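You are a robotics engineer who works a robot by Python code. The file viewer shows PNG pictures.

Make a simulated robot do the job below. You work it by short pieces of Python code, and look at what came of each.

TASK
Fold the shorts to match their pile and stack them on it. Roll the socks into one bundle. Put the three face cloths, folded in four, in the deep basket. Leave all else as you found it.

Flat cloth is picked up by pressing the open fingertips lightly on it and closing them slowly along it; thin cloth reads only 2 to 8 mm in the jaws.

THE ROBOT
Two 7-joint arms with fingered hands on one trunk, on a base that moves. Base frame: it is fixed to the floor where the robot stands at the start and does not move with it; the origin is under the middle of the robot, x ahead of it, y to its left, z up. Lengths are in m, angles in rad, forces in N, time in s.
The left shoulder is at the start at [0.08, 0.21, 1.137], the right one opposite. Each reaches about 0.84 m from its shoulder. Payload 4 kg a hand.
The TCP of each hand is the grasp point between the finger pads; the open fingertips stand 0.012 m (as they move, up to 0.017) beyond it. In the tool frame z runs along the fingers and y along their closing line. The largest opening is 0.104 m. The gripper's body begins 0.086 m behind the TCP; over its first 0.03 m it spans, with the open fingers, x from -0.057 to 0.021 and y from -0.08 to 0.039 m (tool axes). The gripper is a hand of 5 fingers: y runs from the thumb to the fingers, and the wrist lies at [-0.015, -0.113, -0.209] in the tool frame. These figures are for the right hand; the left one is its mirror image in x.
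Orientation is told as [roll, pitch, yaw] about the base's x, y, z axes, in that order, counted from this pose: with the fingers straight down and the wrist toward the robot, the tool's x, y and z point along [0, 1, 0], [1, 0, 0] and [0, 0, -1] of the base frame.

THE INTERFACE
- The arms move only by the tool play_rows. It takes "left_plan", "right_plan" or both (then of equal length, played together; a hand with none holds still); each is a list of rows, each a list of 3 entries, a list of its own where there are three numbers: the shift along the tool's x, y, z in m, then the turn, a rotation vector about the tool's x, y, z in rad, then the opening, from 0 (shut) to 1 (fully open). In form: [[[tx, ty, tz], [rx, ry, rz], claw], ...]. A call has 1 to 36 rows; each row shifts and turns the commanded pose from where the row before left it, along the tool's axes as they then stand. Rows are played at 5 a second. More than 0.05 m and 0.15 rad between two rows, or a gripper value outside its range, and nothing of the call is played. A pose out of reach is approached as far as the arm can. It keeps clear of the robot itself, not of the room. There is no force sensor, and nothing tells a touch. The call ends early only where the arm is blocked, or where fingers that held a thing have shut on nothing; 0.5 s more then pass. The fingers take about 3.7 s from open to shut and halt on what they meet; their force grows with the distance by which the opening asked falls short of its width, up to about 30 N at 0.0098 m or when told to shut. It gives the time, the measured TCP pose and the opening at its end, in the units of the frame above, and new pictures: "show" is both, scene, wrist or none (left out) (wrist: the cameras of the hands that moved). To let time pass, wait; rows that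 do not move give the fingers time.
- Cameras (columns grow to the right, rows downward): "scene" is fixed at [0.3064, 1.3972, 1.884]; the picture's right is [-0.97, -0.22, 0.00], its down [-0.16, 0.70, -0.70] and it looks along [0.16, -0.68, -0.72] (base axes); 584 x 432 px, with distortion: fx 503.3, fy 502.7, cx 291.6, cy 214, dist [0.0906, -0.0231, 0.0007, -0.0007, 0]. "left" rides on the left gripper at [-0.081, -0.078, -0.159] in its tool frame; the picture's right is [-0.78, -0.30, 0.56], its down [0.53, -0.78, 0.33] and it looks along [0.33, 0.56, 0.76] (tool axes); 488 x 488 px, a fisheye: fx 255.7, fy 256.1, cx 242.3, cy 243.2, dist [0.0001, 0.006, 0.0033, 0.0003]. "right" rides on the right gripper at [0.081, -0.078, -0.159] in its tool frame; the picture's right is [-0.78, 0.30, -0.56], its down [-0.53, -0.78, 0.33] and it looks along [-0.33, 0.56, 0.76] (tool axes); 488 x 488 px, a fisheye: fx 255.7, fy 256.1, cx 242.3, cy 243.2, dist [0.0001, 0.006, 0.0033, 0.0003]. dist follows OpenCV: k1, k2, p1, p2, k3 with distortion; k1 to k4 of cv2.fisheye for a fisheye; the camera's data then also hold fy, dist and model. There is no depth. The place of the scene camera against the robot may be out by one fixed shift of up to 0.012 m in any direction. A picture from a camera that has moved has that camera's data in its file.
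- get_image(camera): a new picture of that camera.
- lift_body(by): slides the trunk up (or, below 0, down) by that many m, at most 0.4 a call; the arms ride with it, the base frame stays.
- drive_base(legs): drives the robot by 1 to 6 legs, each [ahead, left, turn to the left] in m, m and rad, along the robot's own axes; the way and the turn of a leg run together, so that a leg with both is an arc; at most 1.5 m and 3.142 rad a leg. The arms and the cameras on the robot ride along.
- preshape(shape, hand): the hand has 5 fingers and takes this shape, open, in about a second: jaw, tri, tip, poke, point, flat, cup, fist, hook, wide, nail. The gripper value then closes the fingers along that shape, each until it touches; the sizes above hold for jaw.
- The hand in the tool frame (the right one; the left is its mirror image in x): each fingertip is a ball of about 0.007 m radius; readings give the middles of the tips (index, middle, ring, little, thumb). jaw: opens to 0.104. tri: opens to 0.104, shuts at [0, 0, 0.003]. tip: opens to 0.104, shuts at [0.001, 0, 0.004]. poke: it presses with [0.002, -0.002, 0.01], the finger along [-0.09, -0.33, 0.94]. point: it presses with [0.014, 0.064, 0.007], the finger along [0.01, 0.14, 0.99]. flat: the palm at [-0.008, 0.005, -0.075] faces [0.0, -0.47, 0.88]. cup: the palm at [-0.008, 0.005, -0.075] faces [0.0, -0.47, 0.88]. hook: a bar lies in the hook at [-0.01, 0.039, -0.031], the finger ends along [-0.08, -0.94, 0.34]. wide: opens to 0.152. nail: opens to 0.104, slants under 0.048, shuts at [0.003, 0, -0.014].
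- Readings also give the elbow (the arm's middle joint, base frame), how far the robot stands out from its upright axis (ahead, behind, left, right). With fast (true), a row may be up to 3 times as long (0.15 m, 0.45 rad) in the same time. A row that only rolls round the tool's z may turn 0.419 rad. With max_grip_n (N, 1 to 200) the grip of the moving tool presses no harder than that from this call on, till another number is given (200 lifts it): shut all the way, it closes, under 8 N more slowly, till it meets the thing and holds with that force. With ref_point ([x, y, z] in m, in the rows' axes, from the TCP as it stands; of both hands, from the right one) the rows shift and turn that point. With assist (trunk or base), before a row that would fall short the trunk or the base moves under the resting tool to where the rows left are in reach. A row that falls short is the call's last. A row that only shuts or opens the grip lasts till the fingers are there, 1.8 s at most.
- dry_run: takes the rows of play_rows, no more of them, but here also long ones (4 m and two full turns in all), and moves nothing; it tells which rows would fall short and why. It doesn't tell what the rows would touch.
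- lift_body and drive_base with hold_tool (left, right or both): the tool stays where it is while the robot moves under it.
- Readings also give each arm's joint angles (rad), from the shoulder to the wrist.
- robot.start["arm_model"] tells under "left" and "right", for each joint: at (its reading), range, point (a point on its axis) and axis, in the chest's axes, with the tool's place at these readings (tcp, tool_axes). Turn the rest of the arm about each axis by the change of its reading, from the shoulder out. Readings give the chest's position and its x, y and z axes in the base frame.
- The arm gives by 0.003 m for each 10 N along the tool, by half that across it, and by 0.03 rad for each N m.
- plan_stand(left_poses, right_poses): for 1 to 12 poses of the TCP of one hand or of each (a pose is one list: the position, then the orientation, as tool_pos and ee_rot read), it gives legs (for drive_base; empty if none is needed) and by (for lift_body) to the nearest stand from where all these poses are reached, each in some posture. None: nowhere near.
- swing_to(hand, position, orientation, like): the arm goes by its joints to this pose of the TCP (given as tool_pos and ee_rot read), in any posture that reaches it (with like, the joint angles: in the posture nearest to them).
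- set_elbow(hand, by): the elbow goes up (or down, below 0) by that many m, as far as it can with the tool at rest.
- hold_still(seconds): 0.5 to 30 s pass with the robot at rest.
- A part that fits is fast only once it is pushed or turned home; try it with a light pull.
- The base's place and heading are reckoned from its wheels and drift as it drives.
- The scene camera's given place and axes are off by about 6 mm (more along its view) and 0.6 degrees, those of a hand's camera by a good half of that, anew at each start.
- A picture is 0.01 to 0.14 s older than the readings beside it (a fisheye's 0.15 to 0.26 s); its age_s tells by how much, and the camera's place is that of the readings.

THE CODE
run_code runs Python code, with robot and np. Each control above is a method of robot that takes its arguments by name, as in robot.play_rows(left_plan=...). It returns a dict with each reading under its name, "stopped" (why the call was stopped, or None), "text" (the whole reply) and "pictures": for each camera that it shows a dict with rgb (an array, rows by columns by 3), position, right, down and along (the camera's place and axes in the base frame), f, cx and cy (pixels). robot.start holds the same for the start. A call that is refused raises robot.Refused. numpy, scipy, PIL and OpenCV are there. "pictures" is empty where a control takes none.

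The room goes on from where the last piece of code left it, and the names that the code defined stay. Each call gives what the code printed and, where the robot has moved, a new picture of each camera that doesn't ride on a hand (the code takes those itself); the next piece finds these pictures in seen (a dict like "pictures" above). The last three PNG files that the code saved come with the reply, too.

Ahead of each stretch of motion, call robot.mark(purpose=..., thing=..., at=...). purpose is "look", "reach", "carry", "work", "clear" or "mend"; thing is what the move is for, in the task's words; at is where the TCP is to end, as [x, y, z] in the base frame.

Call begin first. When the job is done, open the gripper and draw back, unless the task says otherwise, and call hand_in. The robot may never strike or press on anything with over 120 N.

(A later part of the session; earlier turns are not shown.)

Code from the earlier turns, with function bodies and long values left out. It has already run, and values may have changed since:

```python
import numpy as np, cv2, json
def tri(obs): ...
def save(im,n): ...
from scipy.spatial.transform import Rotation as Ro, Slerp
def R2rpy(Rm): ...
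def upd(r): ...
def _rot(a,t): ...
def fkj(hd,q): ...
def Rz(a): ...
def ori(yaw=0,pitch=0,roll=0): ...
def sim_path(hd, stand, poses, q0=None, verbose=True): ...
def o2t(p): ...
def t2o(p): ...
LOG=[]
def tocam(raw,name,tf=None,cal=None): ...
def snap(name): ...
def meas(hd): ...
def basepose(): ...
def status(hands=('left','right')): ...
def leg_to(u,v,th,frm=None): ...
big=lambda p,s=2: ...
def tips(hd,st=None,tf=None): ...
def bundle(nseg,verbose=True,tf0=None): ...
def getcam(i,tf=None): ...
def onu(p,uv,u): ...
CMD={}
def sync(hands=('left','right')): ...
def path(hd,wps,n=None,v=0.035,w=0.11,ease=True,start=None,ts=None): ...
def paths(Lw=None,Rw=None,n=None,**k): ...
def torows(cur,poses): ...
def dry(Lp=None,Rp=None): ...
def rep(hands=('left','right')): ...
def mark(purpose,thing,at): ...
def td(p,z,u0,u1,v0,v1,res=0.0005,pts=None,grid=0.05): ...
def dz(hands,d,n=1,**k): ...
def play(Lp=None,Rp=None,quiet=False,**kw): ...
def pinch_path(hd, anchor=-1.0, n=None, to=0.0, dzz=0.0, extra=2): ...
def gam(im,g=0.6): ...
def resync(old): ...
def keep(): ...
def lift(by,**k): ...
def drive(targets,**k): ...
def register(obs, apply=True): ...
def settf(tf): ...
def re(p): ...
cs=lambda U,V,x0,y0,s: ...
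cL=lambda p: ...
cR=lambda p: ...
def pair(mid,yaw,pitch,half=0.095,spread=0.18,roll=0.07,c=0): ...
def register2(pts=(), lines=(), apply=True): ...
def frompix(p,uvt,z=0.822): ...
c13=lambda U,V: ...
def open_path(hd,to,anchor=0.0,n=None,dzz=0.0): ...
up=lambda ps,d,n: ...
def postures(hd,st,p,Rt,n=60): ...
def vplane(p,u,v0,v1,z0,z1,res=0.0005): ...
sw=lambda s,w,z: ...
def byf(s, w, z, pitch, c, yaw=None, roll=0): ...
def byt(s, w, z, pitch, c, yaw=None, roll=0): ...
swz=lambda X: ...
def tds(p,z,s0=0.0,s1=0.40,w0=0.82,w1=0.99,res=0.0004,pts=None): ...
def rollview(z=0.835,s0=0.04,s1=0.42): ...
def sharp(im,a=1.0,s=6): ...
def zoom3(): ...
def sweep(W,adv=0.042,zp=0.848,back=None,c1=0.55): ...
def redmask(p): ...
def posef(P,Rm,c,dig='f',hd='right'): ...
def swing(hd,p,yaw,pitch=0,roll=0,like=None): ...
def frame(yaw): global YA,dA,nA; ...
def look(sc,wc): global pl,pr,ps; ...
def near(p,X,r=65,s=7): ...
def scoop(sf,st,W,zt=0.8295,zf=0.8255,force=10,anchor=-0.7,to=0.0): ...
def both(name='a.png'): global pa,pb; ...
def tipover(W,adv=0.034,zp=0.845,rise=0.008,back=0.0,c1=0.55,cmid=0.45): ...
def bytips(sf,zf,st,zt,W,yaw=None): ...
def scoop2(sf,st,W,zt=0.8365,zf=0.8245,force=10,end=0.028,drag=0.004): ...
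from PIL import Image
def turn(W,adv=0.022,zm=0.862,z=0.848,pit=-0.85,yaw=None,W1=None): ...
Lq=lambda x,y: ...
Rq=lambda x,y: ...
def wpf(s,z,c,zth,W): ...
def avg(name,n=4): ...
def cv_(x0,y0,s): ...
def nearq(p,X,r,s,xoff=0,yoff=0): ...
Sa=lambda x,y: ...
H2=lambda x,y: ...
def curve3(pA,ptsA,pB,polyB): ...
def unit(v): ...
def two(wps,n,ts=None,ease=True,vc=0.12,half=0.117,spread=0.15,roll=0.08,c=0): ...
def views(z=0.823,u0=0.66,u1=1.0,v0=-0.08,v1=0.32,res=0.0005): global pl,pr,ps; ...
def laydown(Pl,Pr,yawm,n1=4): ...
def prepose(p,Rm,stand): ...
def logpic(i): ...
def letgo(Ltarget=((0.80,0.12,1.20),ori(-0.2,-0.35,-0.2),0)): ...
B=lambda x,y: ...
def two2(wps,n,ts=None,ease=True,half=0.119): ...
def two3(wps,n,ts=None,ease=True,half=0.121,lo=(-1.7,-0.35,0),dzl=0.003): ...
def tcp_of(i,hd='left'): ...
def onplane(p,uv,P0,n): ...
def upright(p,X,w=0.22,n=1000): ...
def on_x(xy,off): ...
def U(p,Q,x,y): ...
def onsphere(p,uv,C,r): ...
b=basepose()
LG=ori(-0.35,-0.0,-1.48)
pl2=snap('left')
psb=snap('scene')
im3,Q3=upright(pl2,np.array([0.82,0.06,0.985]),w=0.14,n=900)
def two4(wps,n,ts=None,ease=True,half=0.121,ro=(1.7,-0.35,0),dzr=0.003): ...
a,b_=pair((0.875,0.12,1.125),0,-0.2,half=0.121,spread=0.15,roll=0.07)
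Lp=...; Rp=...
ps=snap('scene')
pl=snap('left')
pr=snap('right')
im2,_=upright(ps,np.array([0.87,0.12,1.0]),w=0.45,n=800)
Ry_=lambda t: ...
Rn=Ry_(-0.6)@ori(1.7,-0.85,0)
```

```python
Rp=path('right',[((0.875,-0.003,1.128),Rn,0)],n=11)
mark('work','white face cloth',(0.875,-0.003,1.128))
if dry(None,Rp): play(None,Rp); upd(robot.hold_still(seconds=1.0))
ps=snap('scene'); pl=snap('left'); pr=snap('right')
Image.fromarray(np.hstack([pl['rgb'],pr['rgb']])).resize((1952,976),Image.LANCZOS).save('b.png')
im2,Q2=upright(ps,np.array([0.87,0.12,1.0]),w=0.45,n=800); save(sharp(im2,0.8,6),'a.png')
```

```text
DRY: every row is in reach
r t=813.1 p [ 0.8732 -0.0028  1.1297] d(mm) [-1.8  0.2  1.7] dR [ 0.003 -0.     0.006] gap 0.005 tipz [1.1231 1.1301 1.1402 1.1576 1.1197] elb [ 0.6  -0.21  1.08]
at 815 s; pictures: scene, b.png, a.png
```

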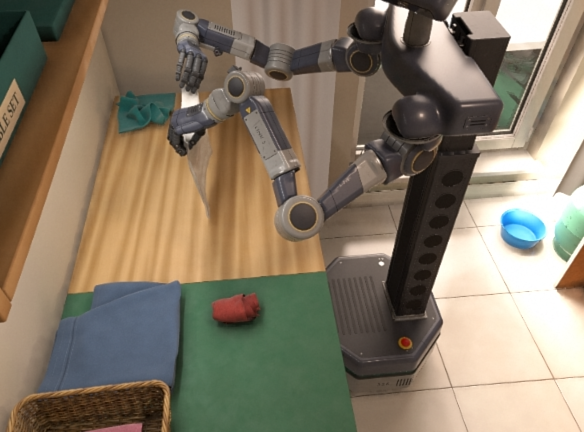

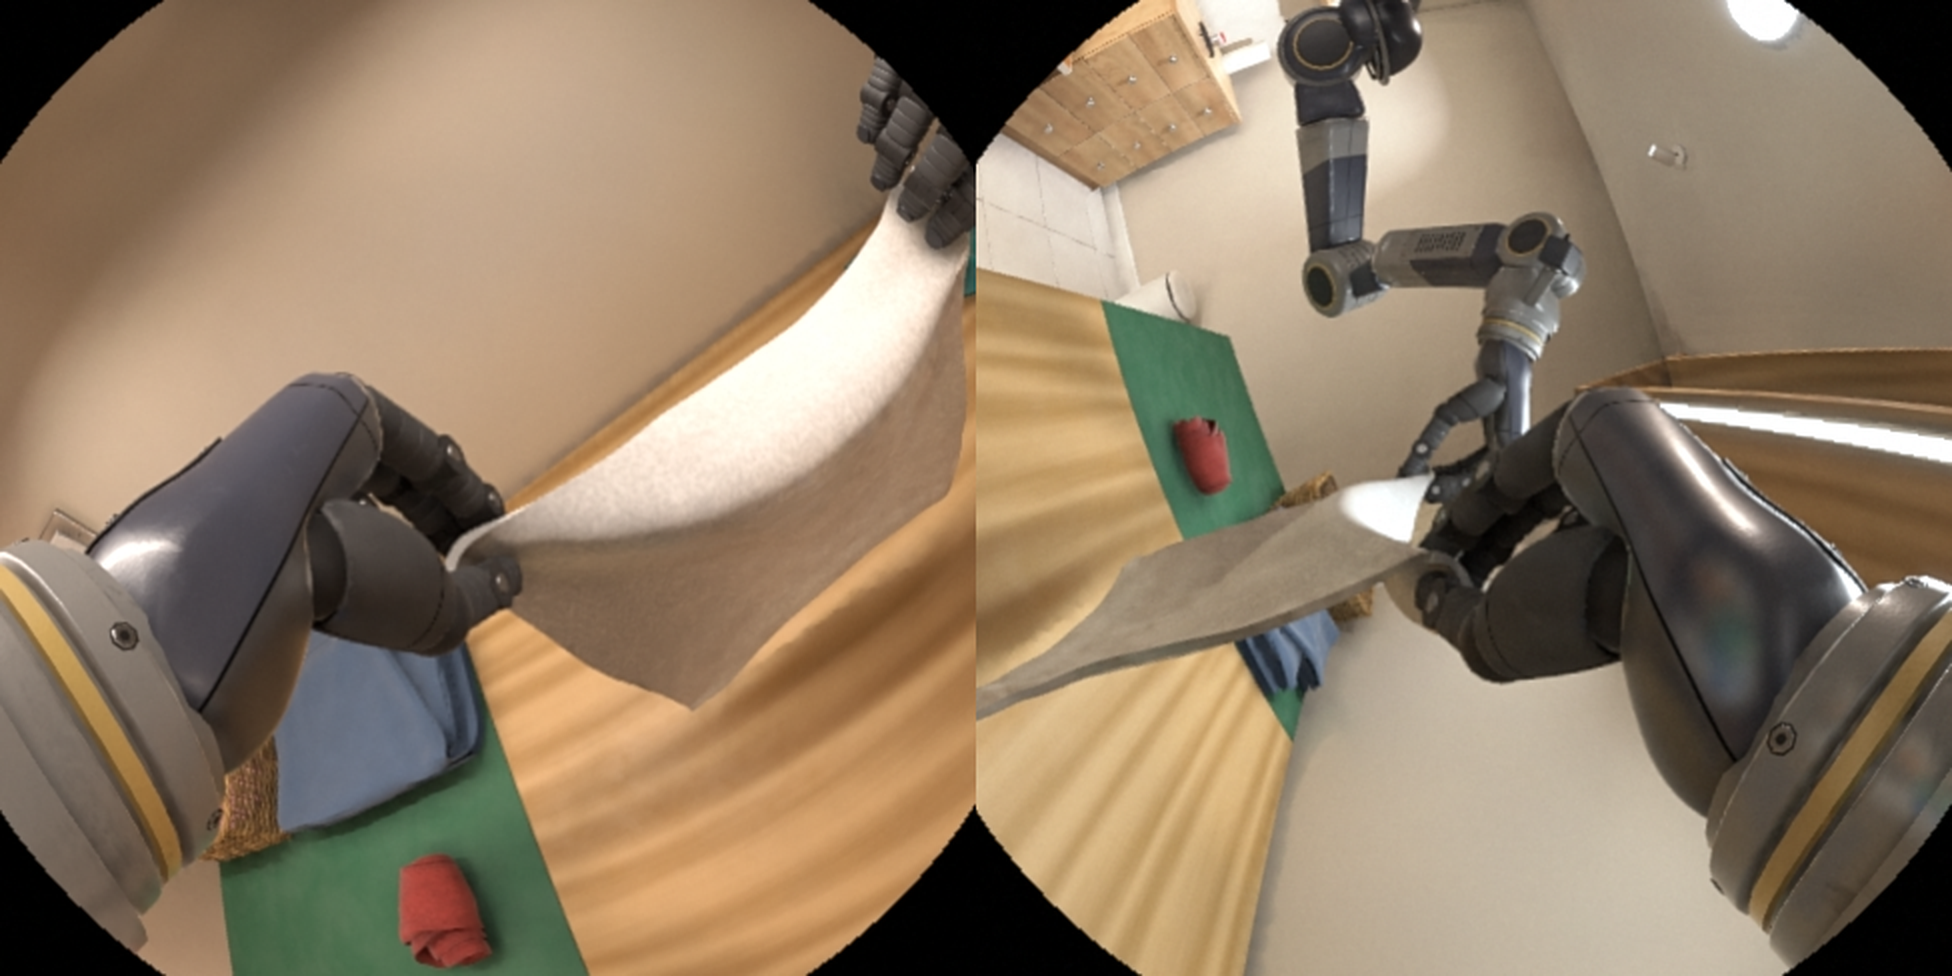

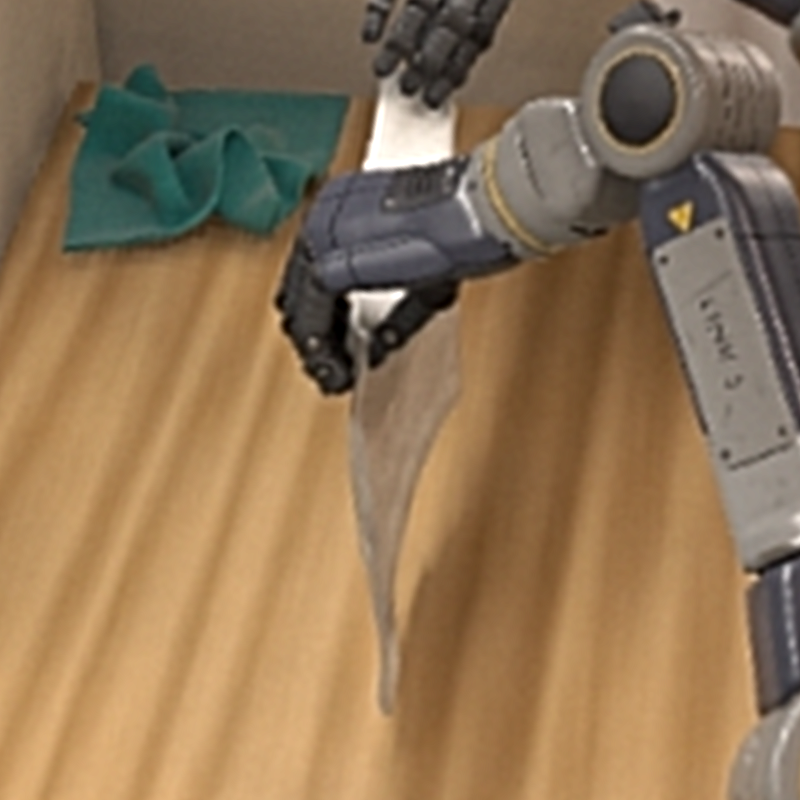

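```python
print('BL',tri([(ps,U(ps,Q2,388,714)),(pl,H2(695,708))]),'A',tri([(ps,U(ps,Q2,460,397)),(pl,H2(947,493))]))
for v_ in [(0.865,0,1.09),(0.835,0,1.07),(0.72,0,0.935)]:
    pass
Rm_=Ry_(-0.3)@ori(1.7,-0.55,0)
sim_path('right',b,[(np.array([0.87,0,1.095]),Rn),(np.array([0.835,0,1.07]),Rn),(np.array([0.78,0,1.0]),Ry_(-0.5)@ori(1.7,-0.7,0)),(np.array([0.72,0,0.935]),Rm_)])
```

```text
BL (array([0.8596, 0.2297, 0.8601]), [0.004, 0.004]) A (array([ 0.852 , -0.0282,  0.8888]), [0.0025, 0.0025])
right [0.87  0.    1.095] err 0.000 0.00 q [ 0.57  1.2  -0.64  0.8   2.1  -1.77 -1.9 ] elbow [ 0.59 -0.21  1.06]
right [0.835 0.    1.07 ] err 0.000 0.00 q [ 0.66  1.06 -0.66  1.01  2.09 -1.75 -1.86] elbow [ 0.56 -0.22  1.03]
right [0.78 0.   1.  ] err 0.000 0.00 q [ 0.85  0.85 -0.79  1.33  1.94 -1.68 -1.74] elbow [ 0.5  -0.22  0.98]
right [0.72  0.    0.935] err 0.000 0.00 q [ 1.05  0.69 -0.98  1.53  1.78 -1.68 -1.58] elbow [ 0.45 -0.22  0.95]
at 815 s; pictures: none, as the robot has not moved
```

```python
RL=ori(-0.15,-0.2,-0.07)
Lw=[((0.875,0.241,1.092),RL,0),((0.842,0.241,1.070),ori(-0.15,-0.25,-0.07),0),((0.722,0.241,0.932),RL,0)]
Rw=[((0.876,-0.002,1.074),Rn,0),((0.843,-0.002,1.056),Rn,0),((0.722,-0.002,0.930),Rm_,0)]
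Lp,Rp=paths(Lw,Rw,n=18,ts=[0.24,0.42,1])
mark('work','white face cloth',(0.722,0.241,0.932))
if dry(Lp,Rp): play(Lp,Rp)
views(0.823,0.62,0.95,-0.08,0.32)
```

```text
DRY: every row is in reach
l t=818.6 p [0.7197 0.2384 0.9338] d(mm) [-2.3 -2.6  1.8] dR [ 0.012 -0.001  0.028] gap 0.0033 tipz [0.9252 0.9248 0.9259 0.9368 0.9249] elb [0.5  0.54 0.98]
r t=818.6 p [ 0.7199 -0.0014  0.9321] d(mm) [-2.1  0.6  2.1] dR [0.003 0.002 0.01 ] gap 0.005 tipz [0.9249 0.9285 0.935  0.9506 0.9218] elb [ 0.45 -0.21  0.94]
at 819 s; pictures: scene, b.png, a.png
```

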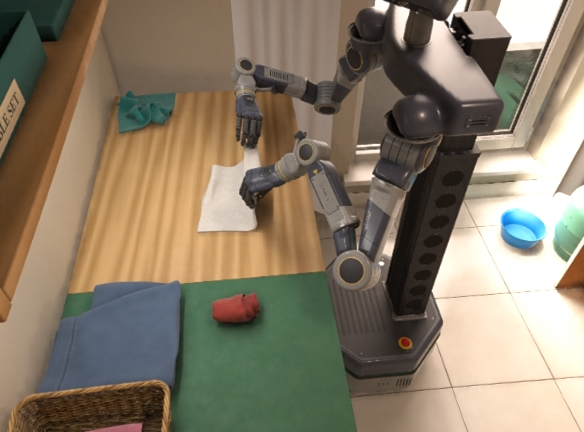

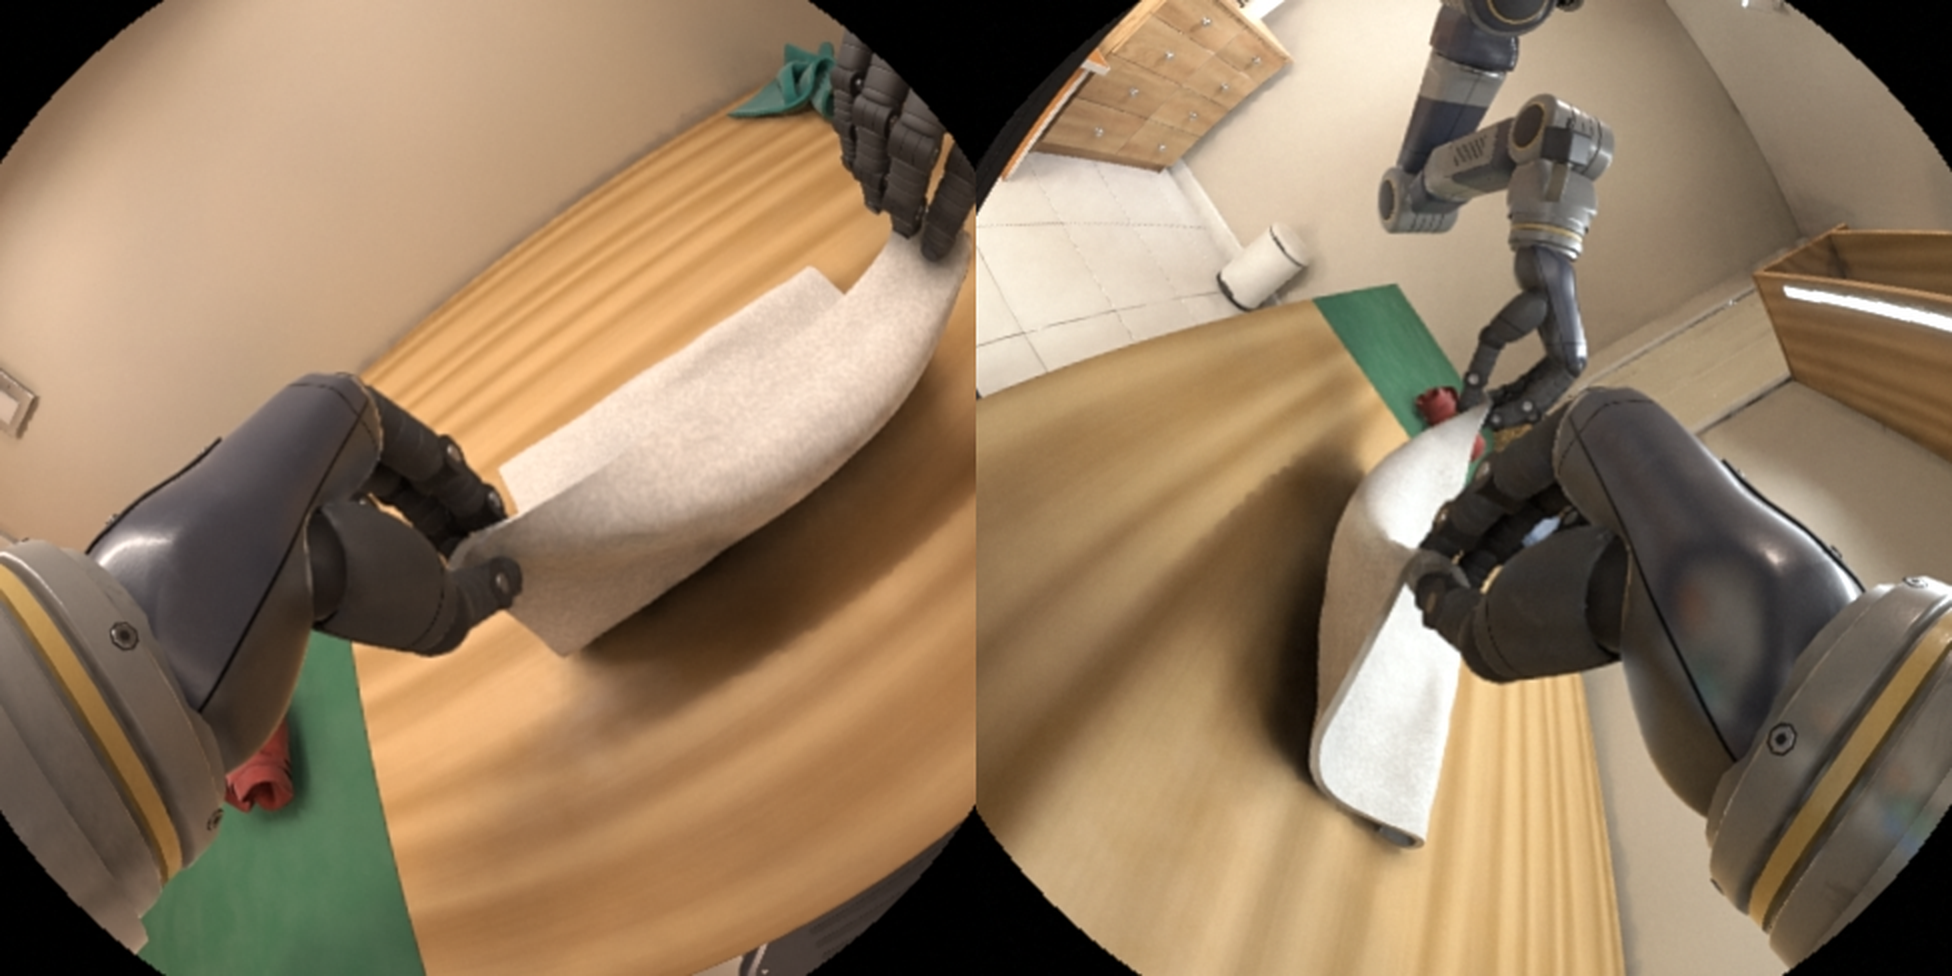

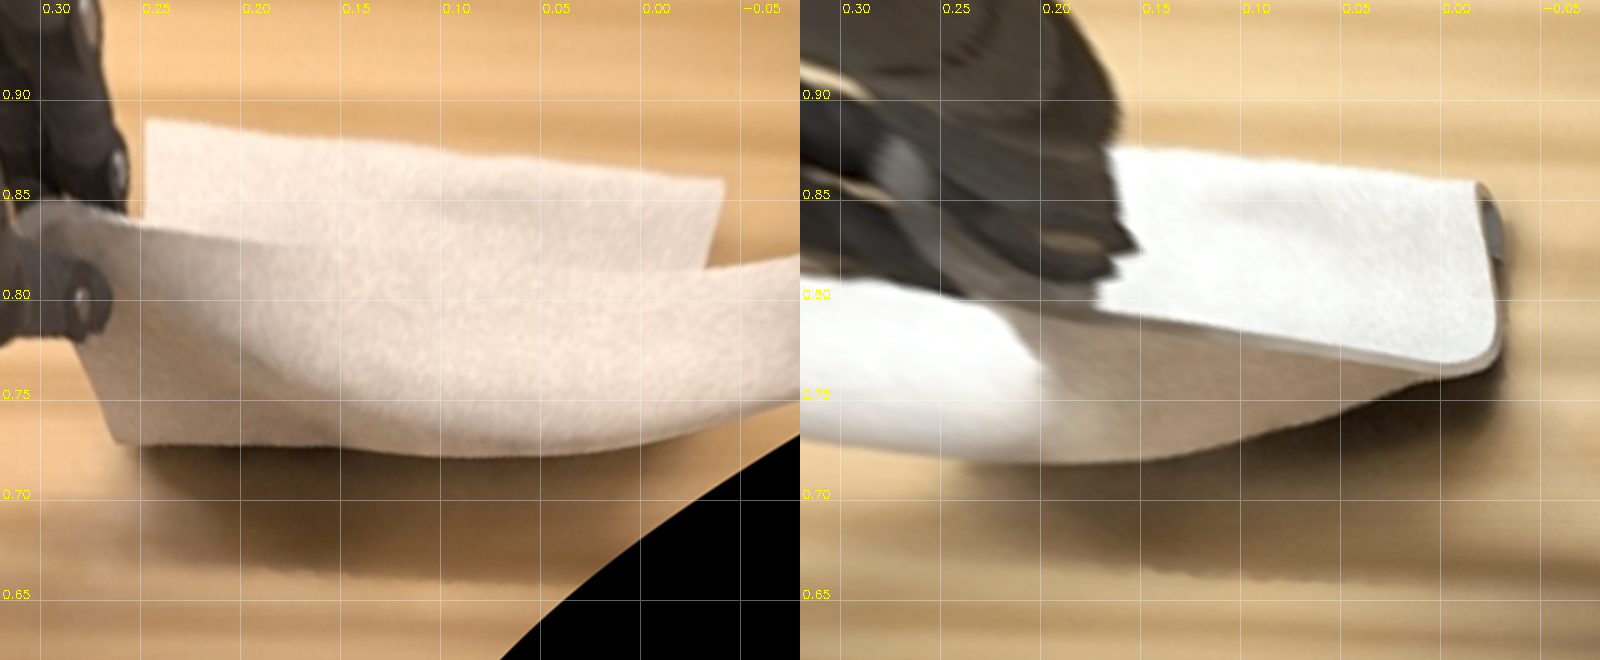

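```python
Lp,Rp=paths([((0.662,0.241,0.935),ori(-0.15,0.0,-0.07),0)],[((0.655,-0.002,0.933),Ry_(-0.15)@ori(1.7,-0.45,0),0)],n=8)
sim_path('left',b,[(p,R) for p,R,c in Lp[3::4]]); sim_path('right',b,[(p,R) for p,R,c in Rp[3::4]])
mark('work','white face cloth',(0.662,0.241,0.935))
if dry(Lp,Rp): play(Lp,Rp)
views(0.823,0.62,0.95,-0.08,0.32)
```

```text
left [0.692 0.241 0.934] err 0.000 0.00 q [ 0.85  0.83 -1.54  2.27  0.35 -1.59  0.97] elbow [0.5  0.55 0.98]
left [0.662 0.241 0.935] err 0.000 0.00 q [ 0.8   0.87 -1.5   2.31  0.47 -1.71  1.03] elbow [0.51 0.54 0.99]
right [ 0.688 -0.002  0.932] err 0.000 0.00 q [ 1.14  0.65 -1.03  1.64  1.75 -1.72 -1.47] elbow [ 0.43 -0.22  0.94]
right [ 0.655 -0.002  0.933] err 0.000 0.00 q [ 1.25  0.65 -1.13  1.76  1.75 -1.74 -1.36] elbow [ 0.41 -0.23  0.94]
DRY: every row is in reach
l t=820.9 p [0.6606 0.2367 0.9369] d(mm) [-1.4 -4.3  1.9] dR [0.014 0.    0.026] gap 0.0026 tipz [0.9263 0.926  0.9285 0.939  0.928 ] elb [0.52 0.53 0.98]
r t=820.9 p [ 0.6523 -0.0011  0.9352] d(mm) [-2.7  0.9  2.2] dR [0.002 0.002 0.004] gap 0.005 tipz [0.9279 0.9296 0.934  0.9479 0.9253] elb [ 0.41 -0.21  0.93]
at 821 s; pictures: scene, b.png, a.png
```

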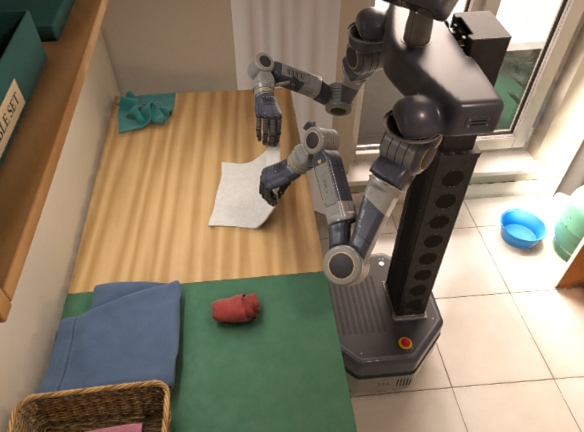

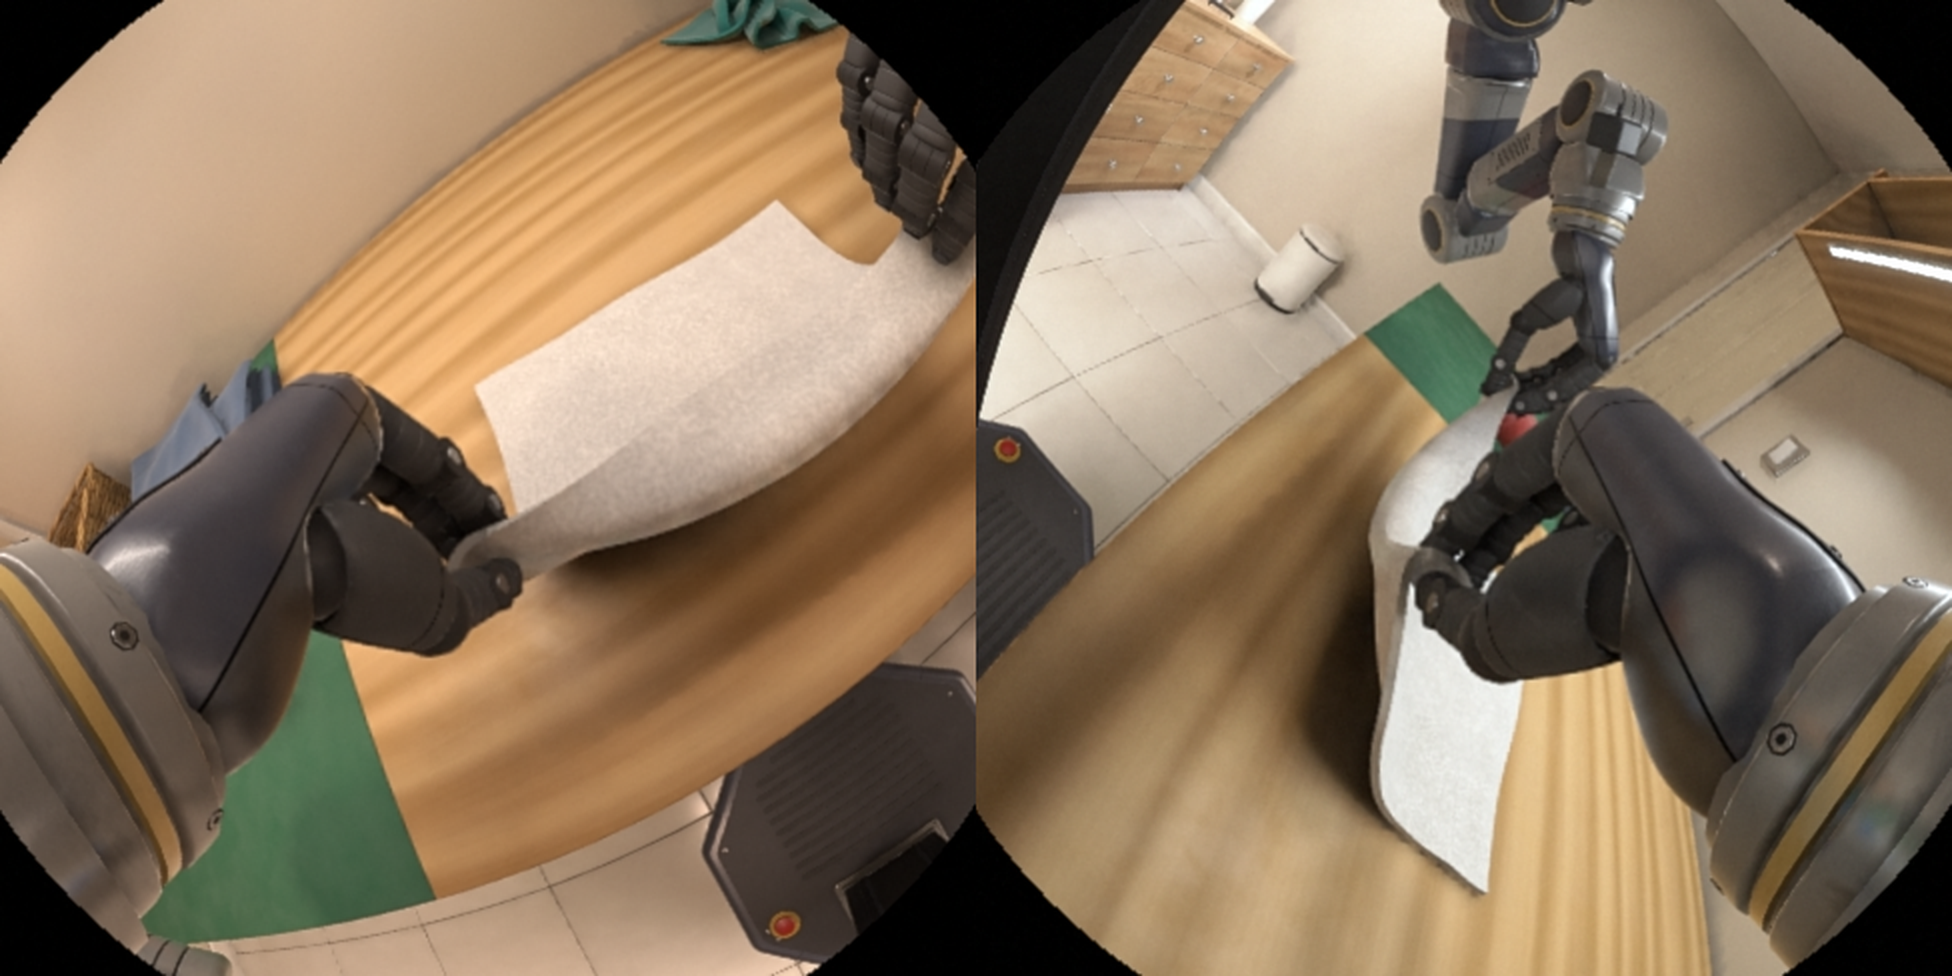

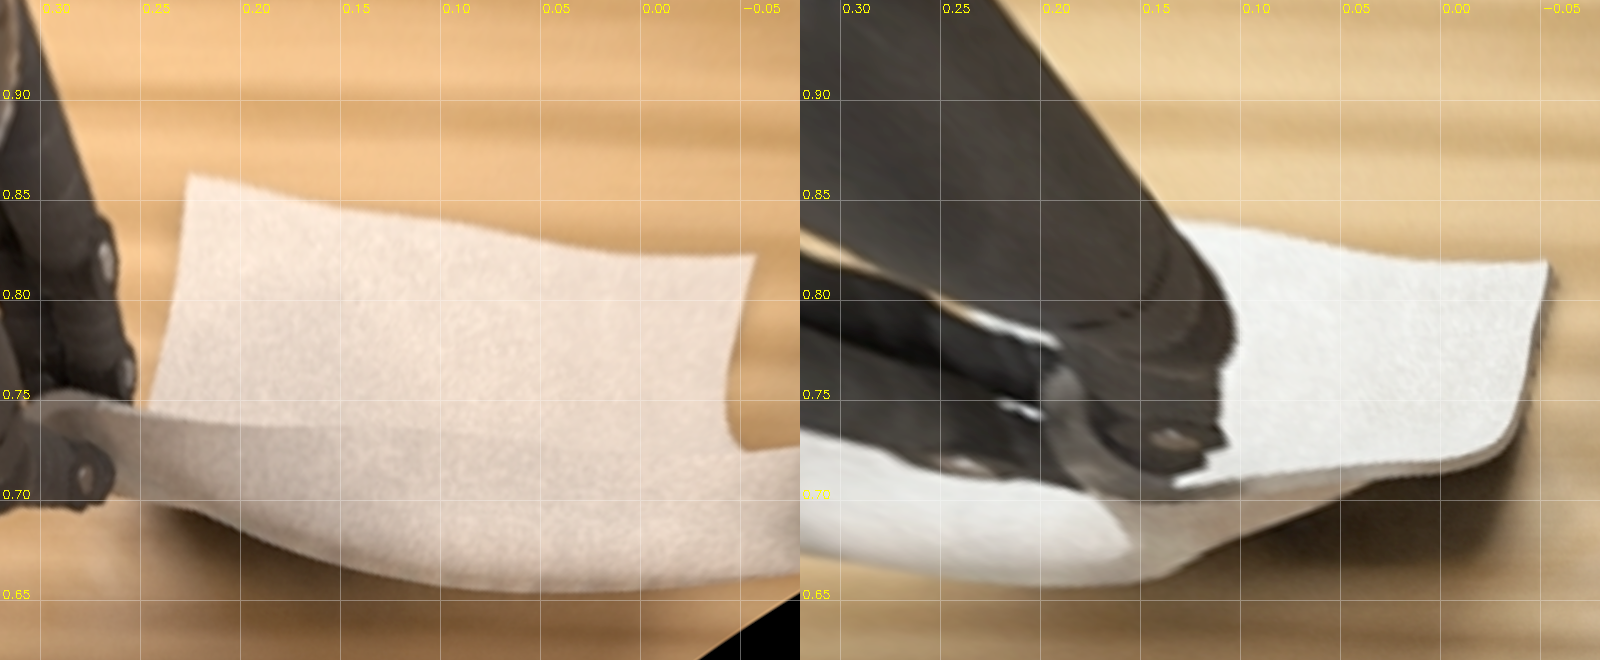

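```python
def pr4(u,v,z,yw,pit,ro,half=0.1215):
    a,b_=pair((u,v,z),yw,pit,half=half,spread=0.15,roll=0.06); return a,(b_[0],ori(yw+ro[0],ro[1],ro[2]),0)
W=[pr4(0.705,0.109,0.930,-0.12,0.0,(1.72,-0.42,-0.08)),pr4(0.757,0.101,0.915,-0.145,0.08,(1.70,-0.35,-0.03)),pr4(0.797,0.095,0.886,-0.145,0.18,(1.67,-0.27,0)),pr4(0.819,0.092,0.853,-0.145,0.28,(1.65,-0.2,0))]
Lp,Rp=paths([w[0] for w in W],[w[1] for w in W],n=15)
mark('work','white face cloth',W[-1][0][0])
if dry(Lp,Rp): play(Lp,Rp)
views(0.826,0.62,0.95,-0.1,0.30)
```

```text
DRY: every row is in reach
l t=824.4 p [0.8354 0.2128 0.855 ] d(mm) [-1.2  0.5  2. ] dR [ 0.008 -0.003  0.025] gap 0.0023 tipz [0.8419 0.8422 0.846  0.8553 0.8475] elb [0.6  0.48 1.02]
r t=824.4 p [ 0.799  -0.0264  0.855 ] d(mm) [-2.4  1.8  2. ] dR [0.004 0.002 0.006] gap 0.005 tipz [0.846  0.8462 0.8489 0.8609 0.8459] elb [ 0.51 -0.23  0.98]
at 824 s; pictures: scene, b.png, a.png
```

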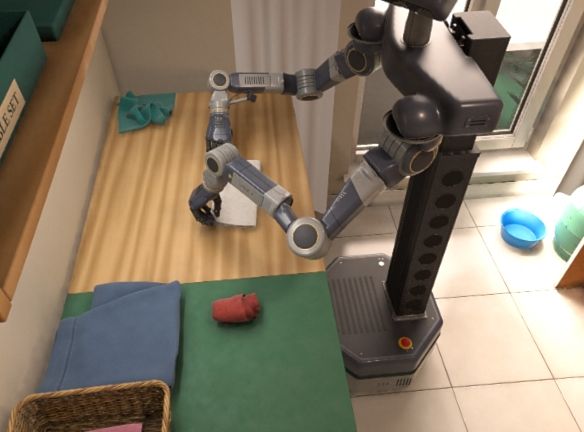

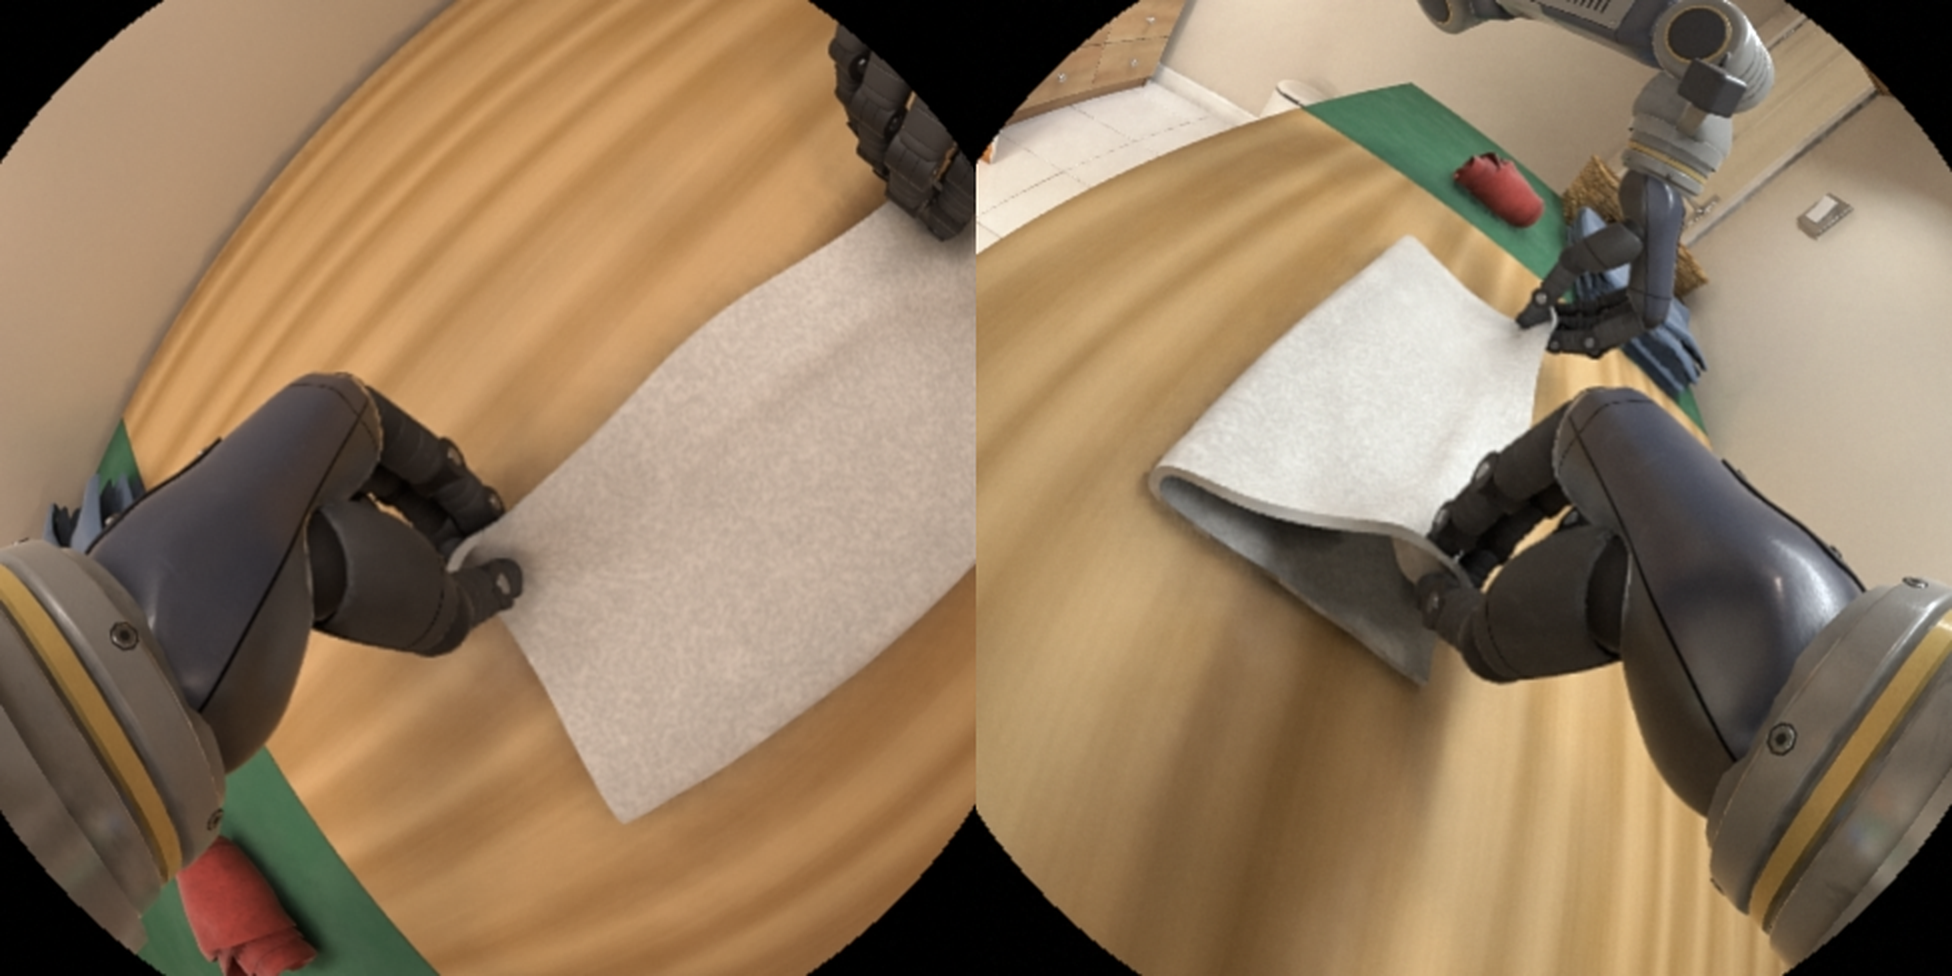

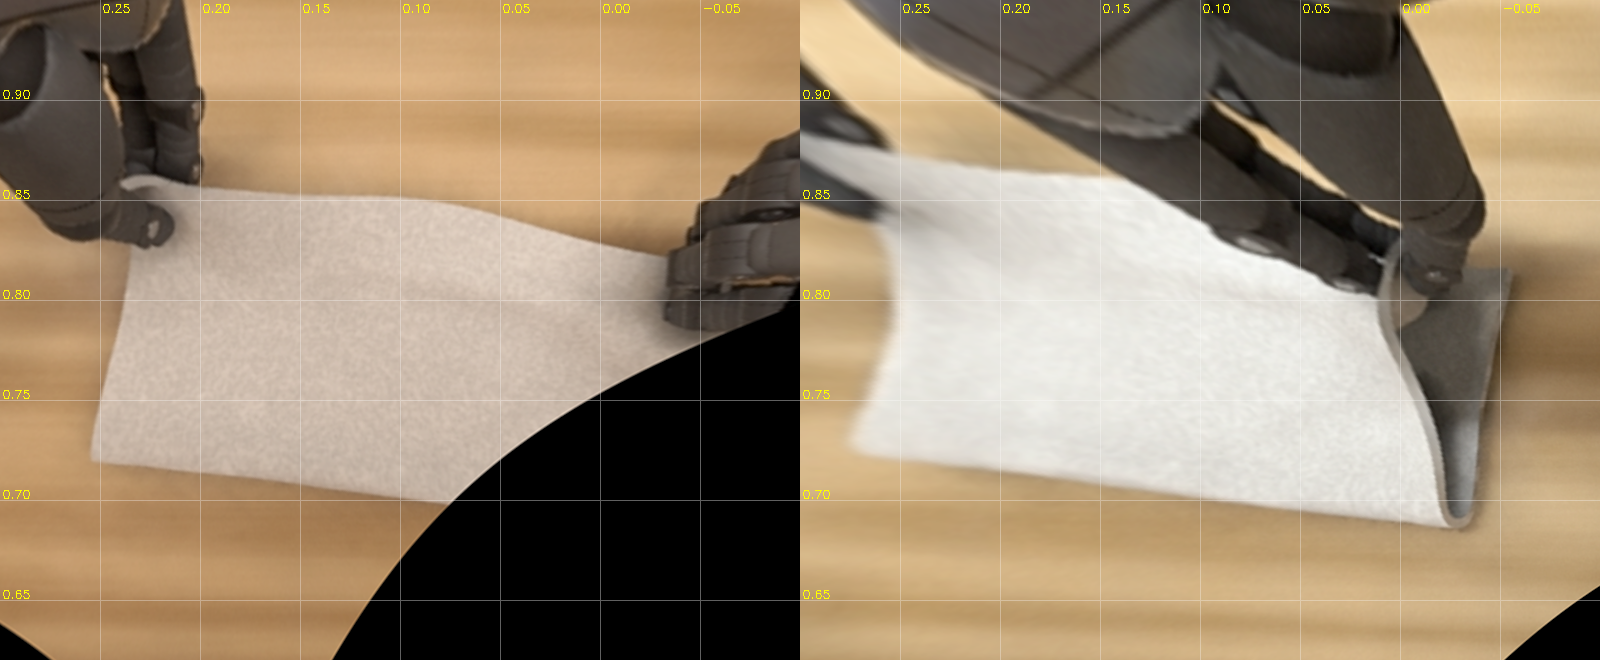

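```python
def laydown_rev(hd,P,yaw):
    sx=1 if hd=='right' else -1
    a=(np.array(P,float),ori(yaw,-0.22,0),0.0); F=a[0]+a[1]@np.array([0.006*sx,0.007+0.052*0.06,0.004])
    S=path(hd,[a],n=4)
    S+=path(hd,[posef(F+[0,0,0.001],ori(yaw,-0.08,0),0.2,'f',hd),posef(F+[0,0,0.001],ori(yaw,0.03,0),0.40,'f',hd)],n=9,start=a,ease=False,ts=[0.5,1])
    e=S[-1]; S+=path(hd,[(e[0]+[0,-0.002*sx,0.03],e[1],0.45)],n=4,start=e,ease=False); return S
Lp,_=laydown((0.840,0.212,0.838),(0.80,-0.03,0.838),-0.145)
Rp=laydown_rev('right',(0.803,-0.033,0.838),1.5)
mark('work','white face cloth',(0.84,0.212,0.838))
if dry(Lp,Rp): play(Lp,Rp)
views(0.826,0.62,0.95,-0.1,0.30)
```

```text
DRY: every row is in reach
l t=828.2 p [0.8576 0.2082 0.875 ] d(mm) [-1.   1.3  2.2] dR [ 0.012 -0.001  0.024] gap 0.0462 tipz [0.8647 0.8646 0.8682 0.881  0.864 ] elb [0.57 0.5  1.01]
r t=828.2 p [ 0.7995 -0.0503  0.8743] d(mm) [-2.3  1.5  2.2] dR [0.006 0.002 0.006] gap 0.0469 tipz [0.8635 0.8636 0.8656 0.8786 0.8651] elb [ 0.53 -0.25  1.01]
at 828 s; pictures: scene, b.png, a.png
```

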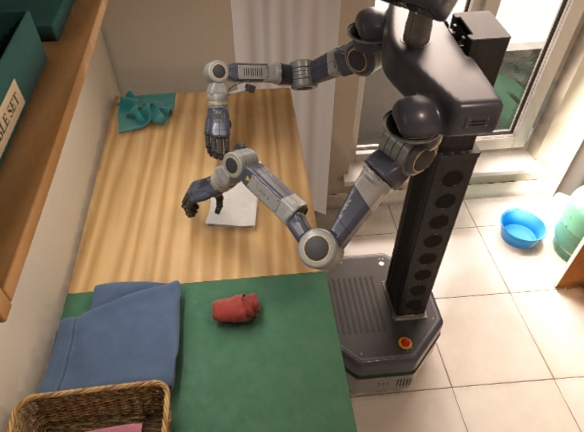

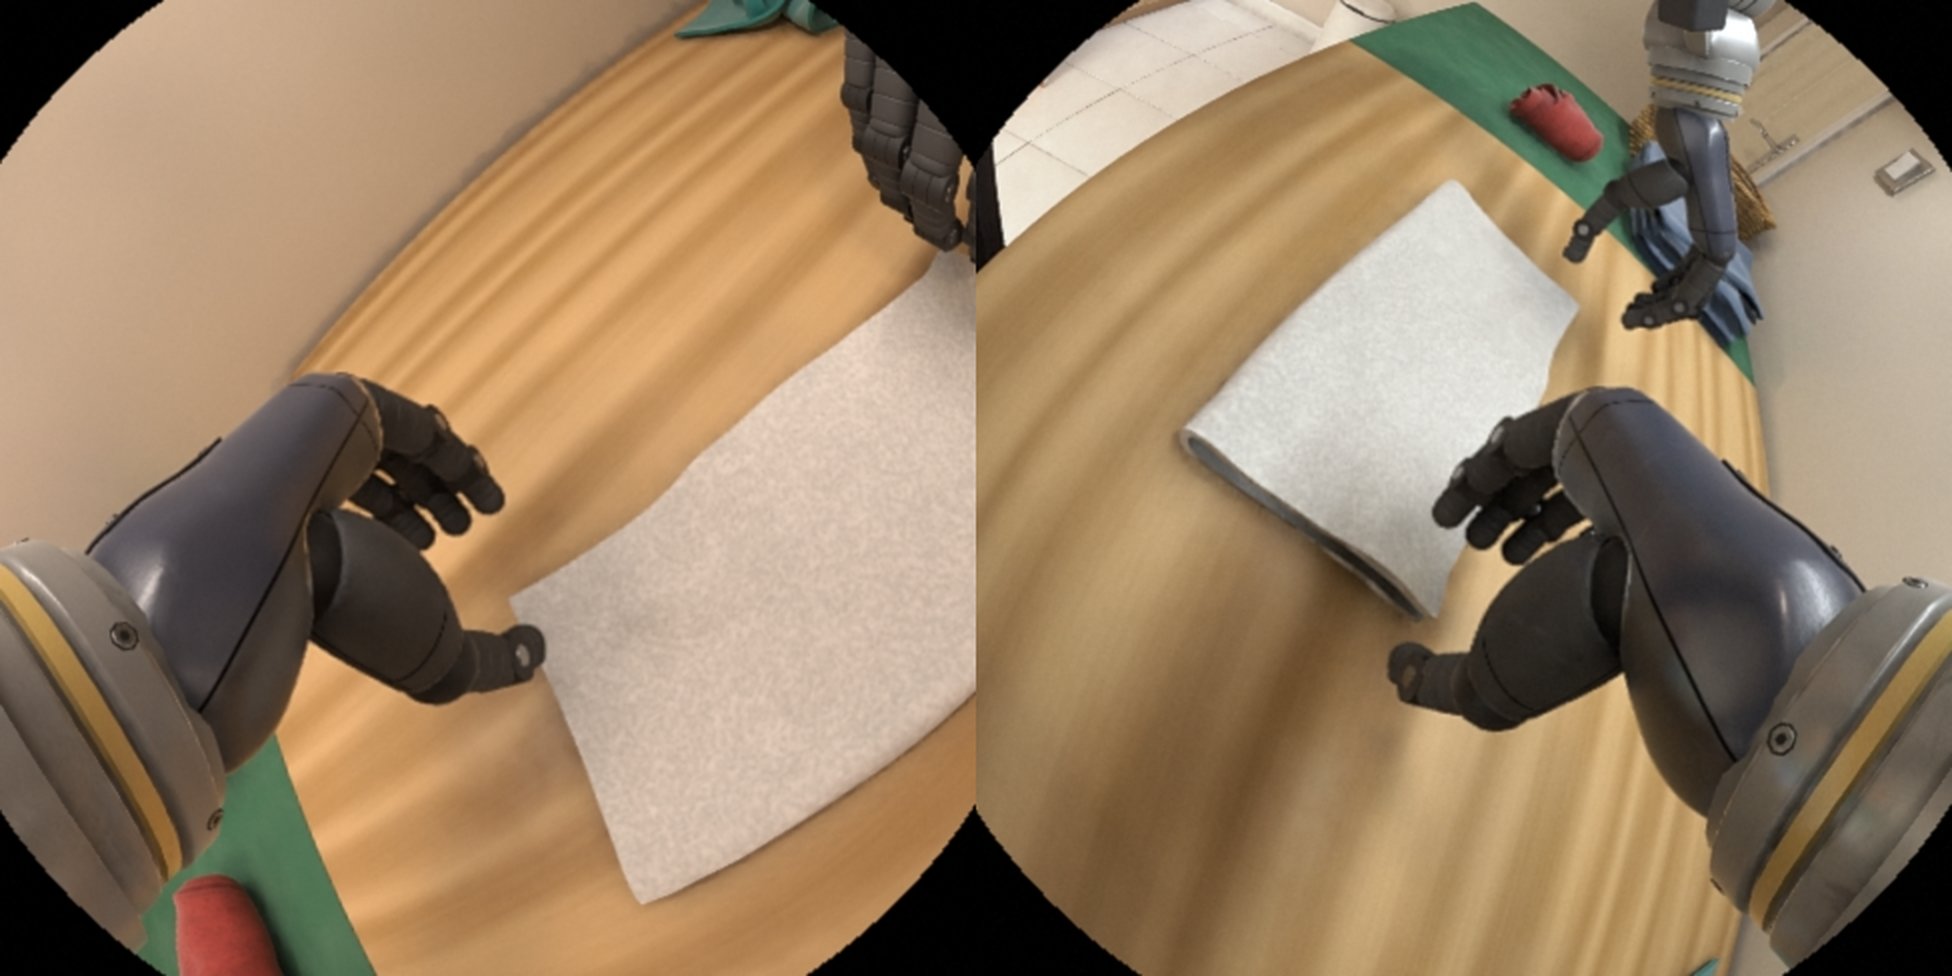

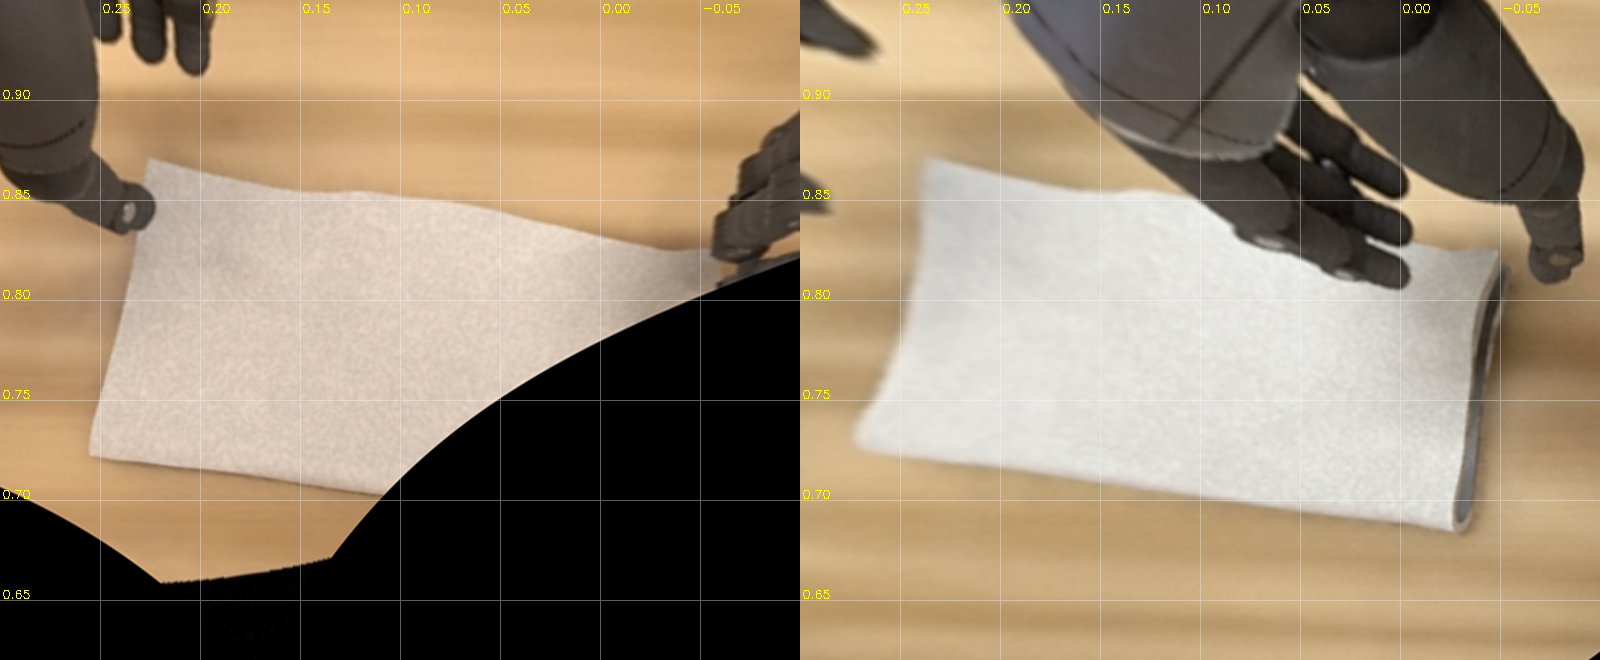

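```python
R_=ori(-1.72-0.02,-0.02,0)
Lp=path('left',[((0.82,0.16,0.895),ori(-1.0,-0.02,0),0.62),((0.7795,0.101,0.866),R_,0.76)],n=15)
Rp=path('right',[((0.805,-0.08,0.92),ori(1.25,-0.05,0),0.47),((0.82,-0.135,0.975),ori(0.85,-0.2,0),0.5)],n=15)
mark('reach','white face cloth',(0.7795,0.101,0.8315))
if dry(Lp,Rp): play(Lp,Rp)
views(0.828,0.62,0.95,-0.1,0.30)
print(tips('left'))
```

```text
DRY: every row is in reach
l t=832.1 p [0.7816 0.1002 0.8668] d(mm) [ 2.1 -0.8  0.8] dR [ 0.008 -0.001  0.028] gap 0.0789 tipz [0.8564 0.8567 0.8602 0.8736 0.8565] elb [0.62 0.45 1.04]
r t=832.1 p [ 0.8182 -0.1344  0.9759] d(mm) [-1.8  0.6  0.9] dR [0.001 0.003 0.008] gap 0.0512 tipz [0.9712 0.9715 0.9754 0.9873 0.9595] elb [ 0.47 -0.28  1.01]
[[0.7695 0.0554 0.8634]
 [0.7859 0.0527 0.8637]
 [0.8024 0.0497 0.8672]
 [0.8164 0.0497 0.8806]
 [0.7887 0.1465 0.8635]]
at 832 s; pictures: scene, b.png, a.png
```

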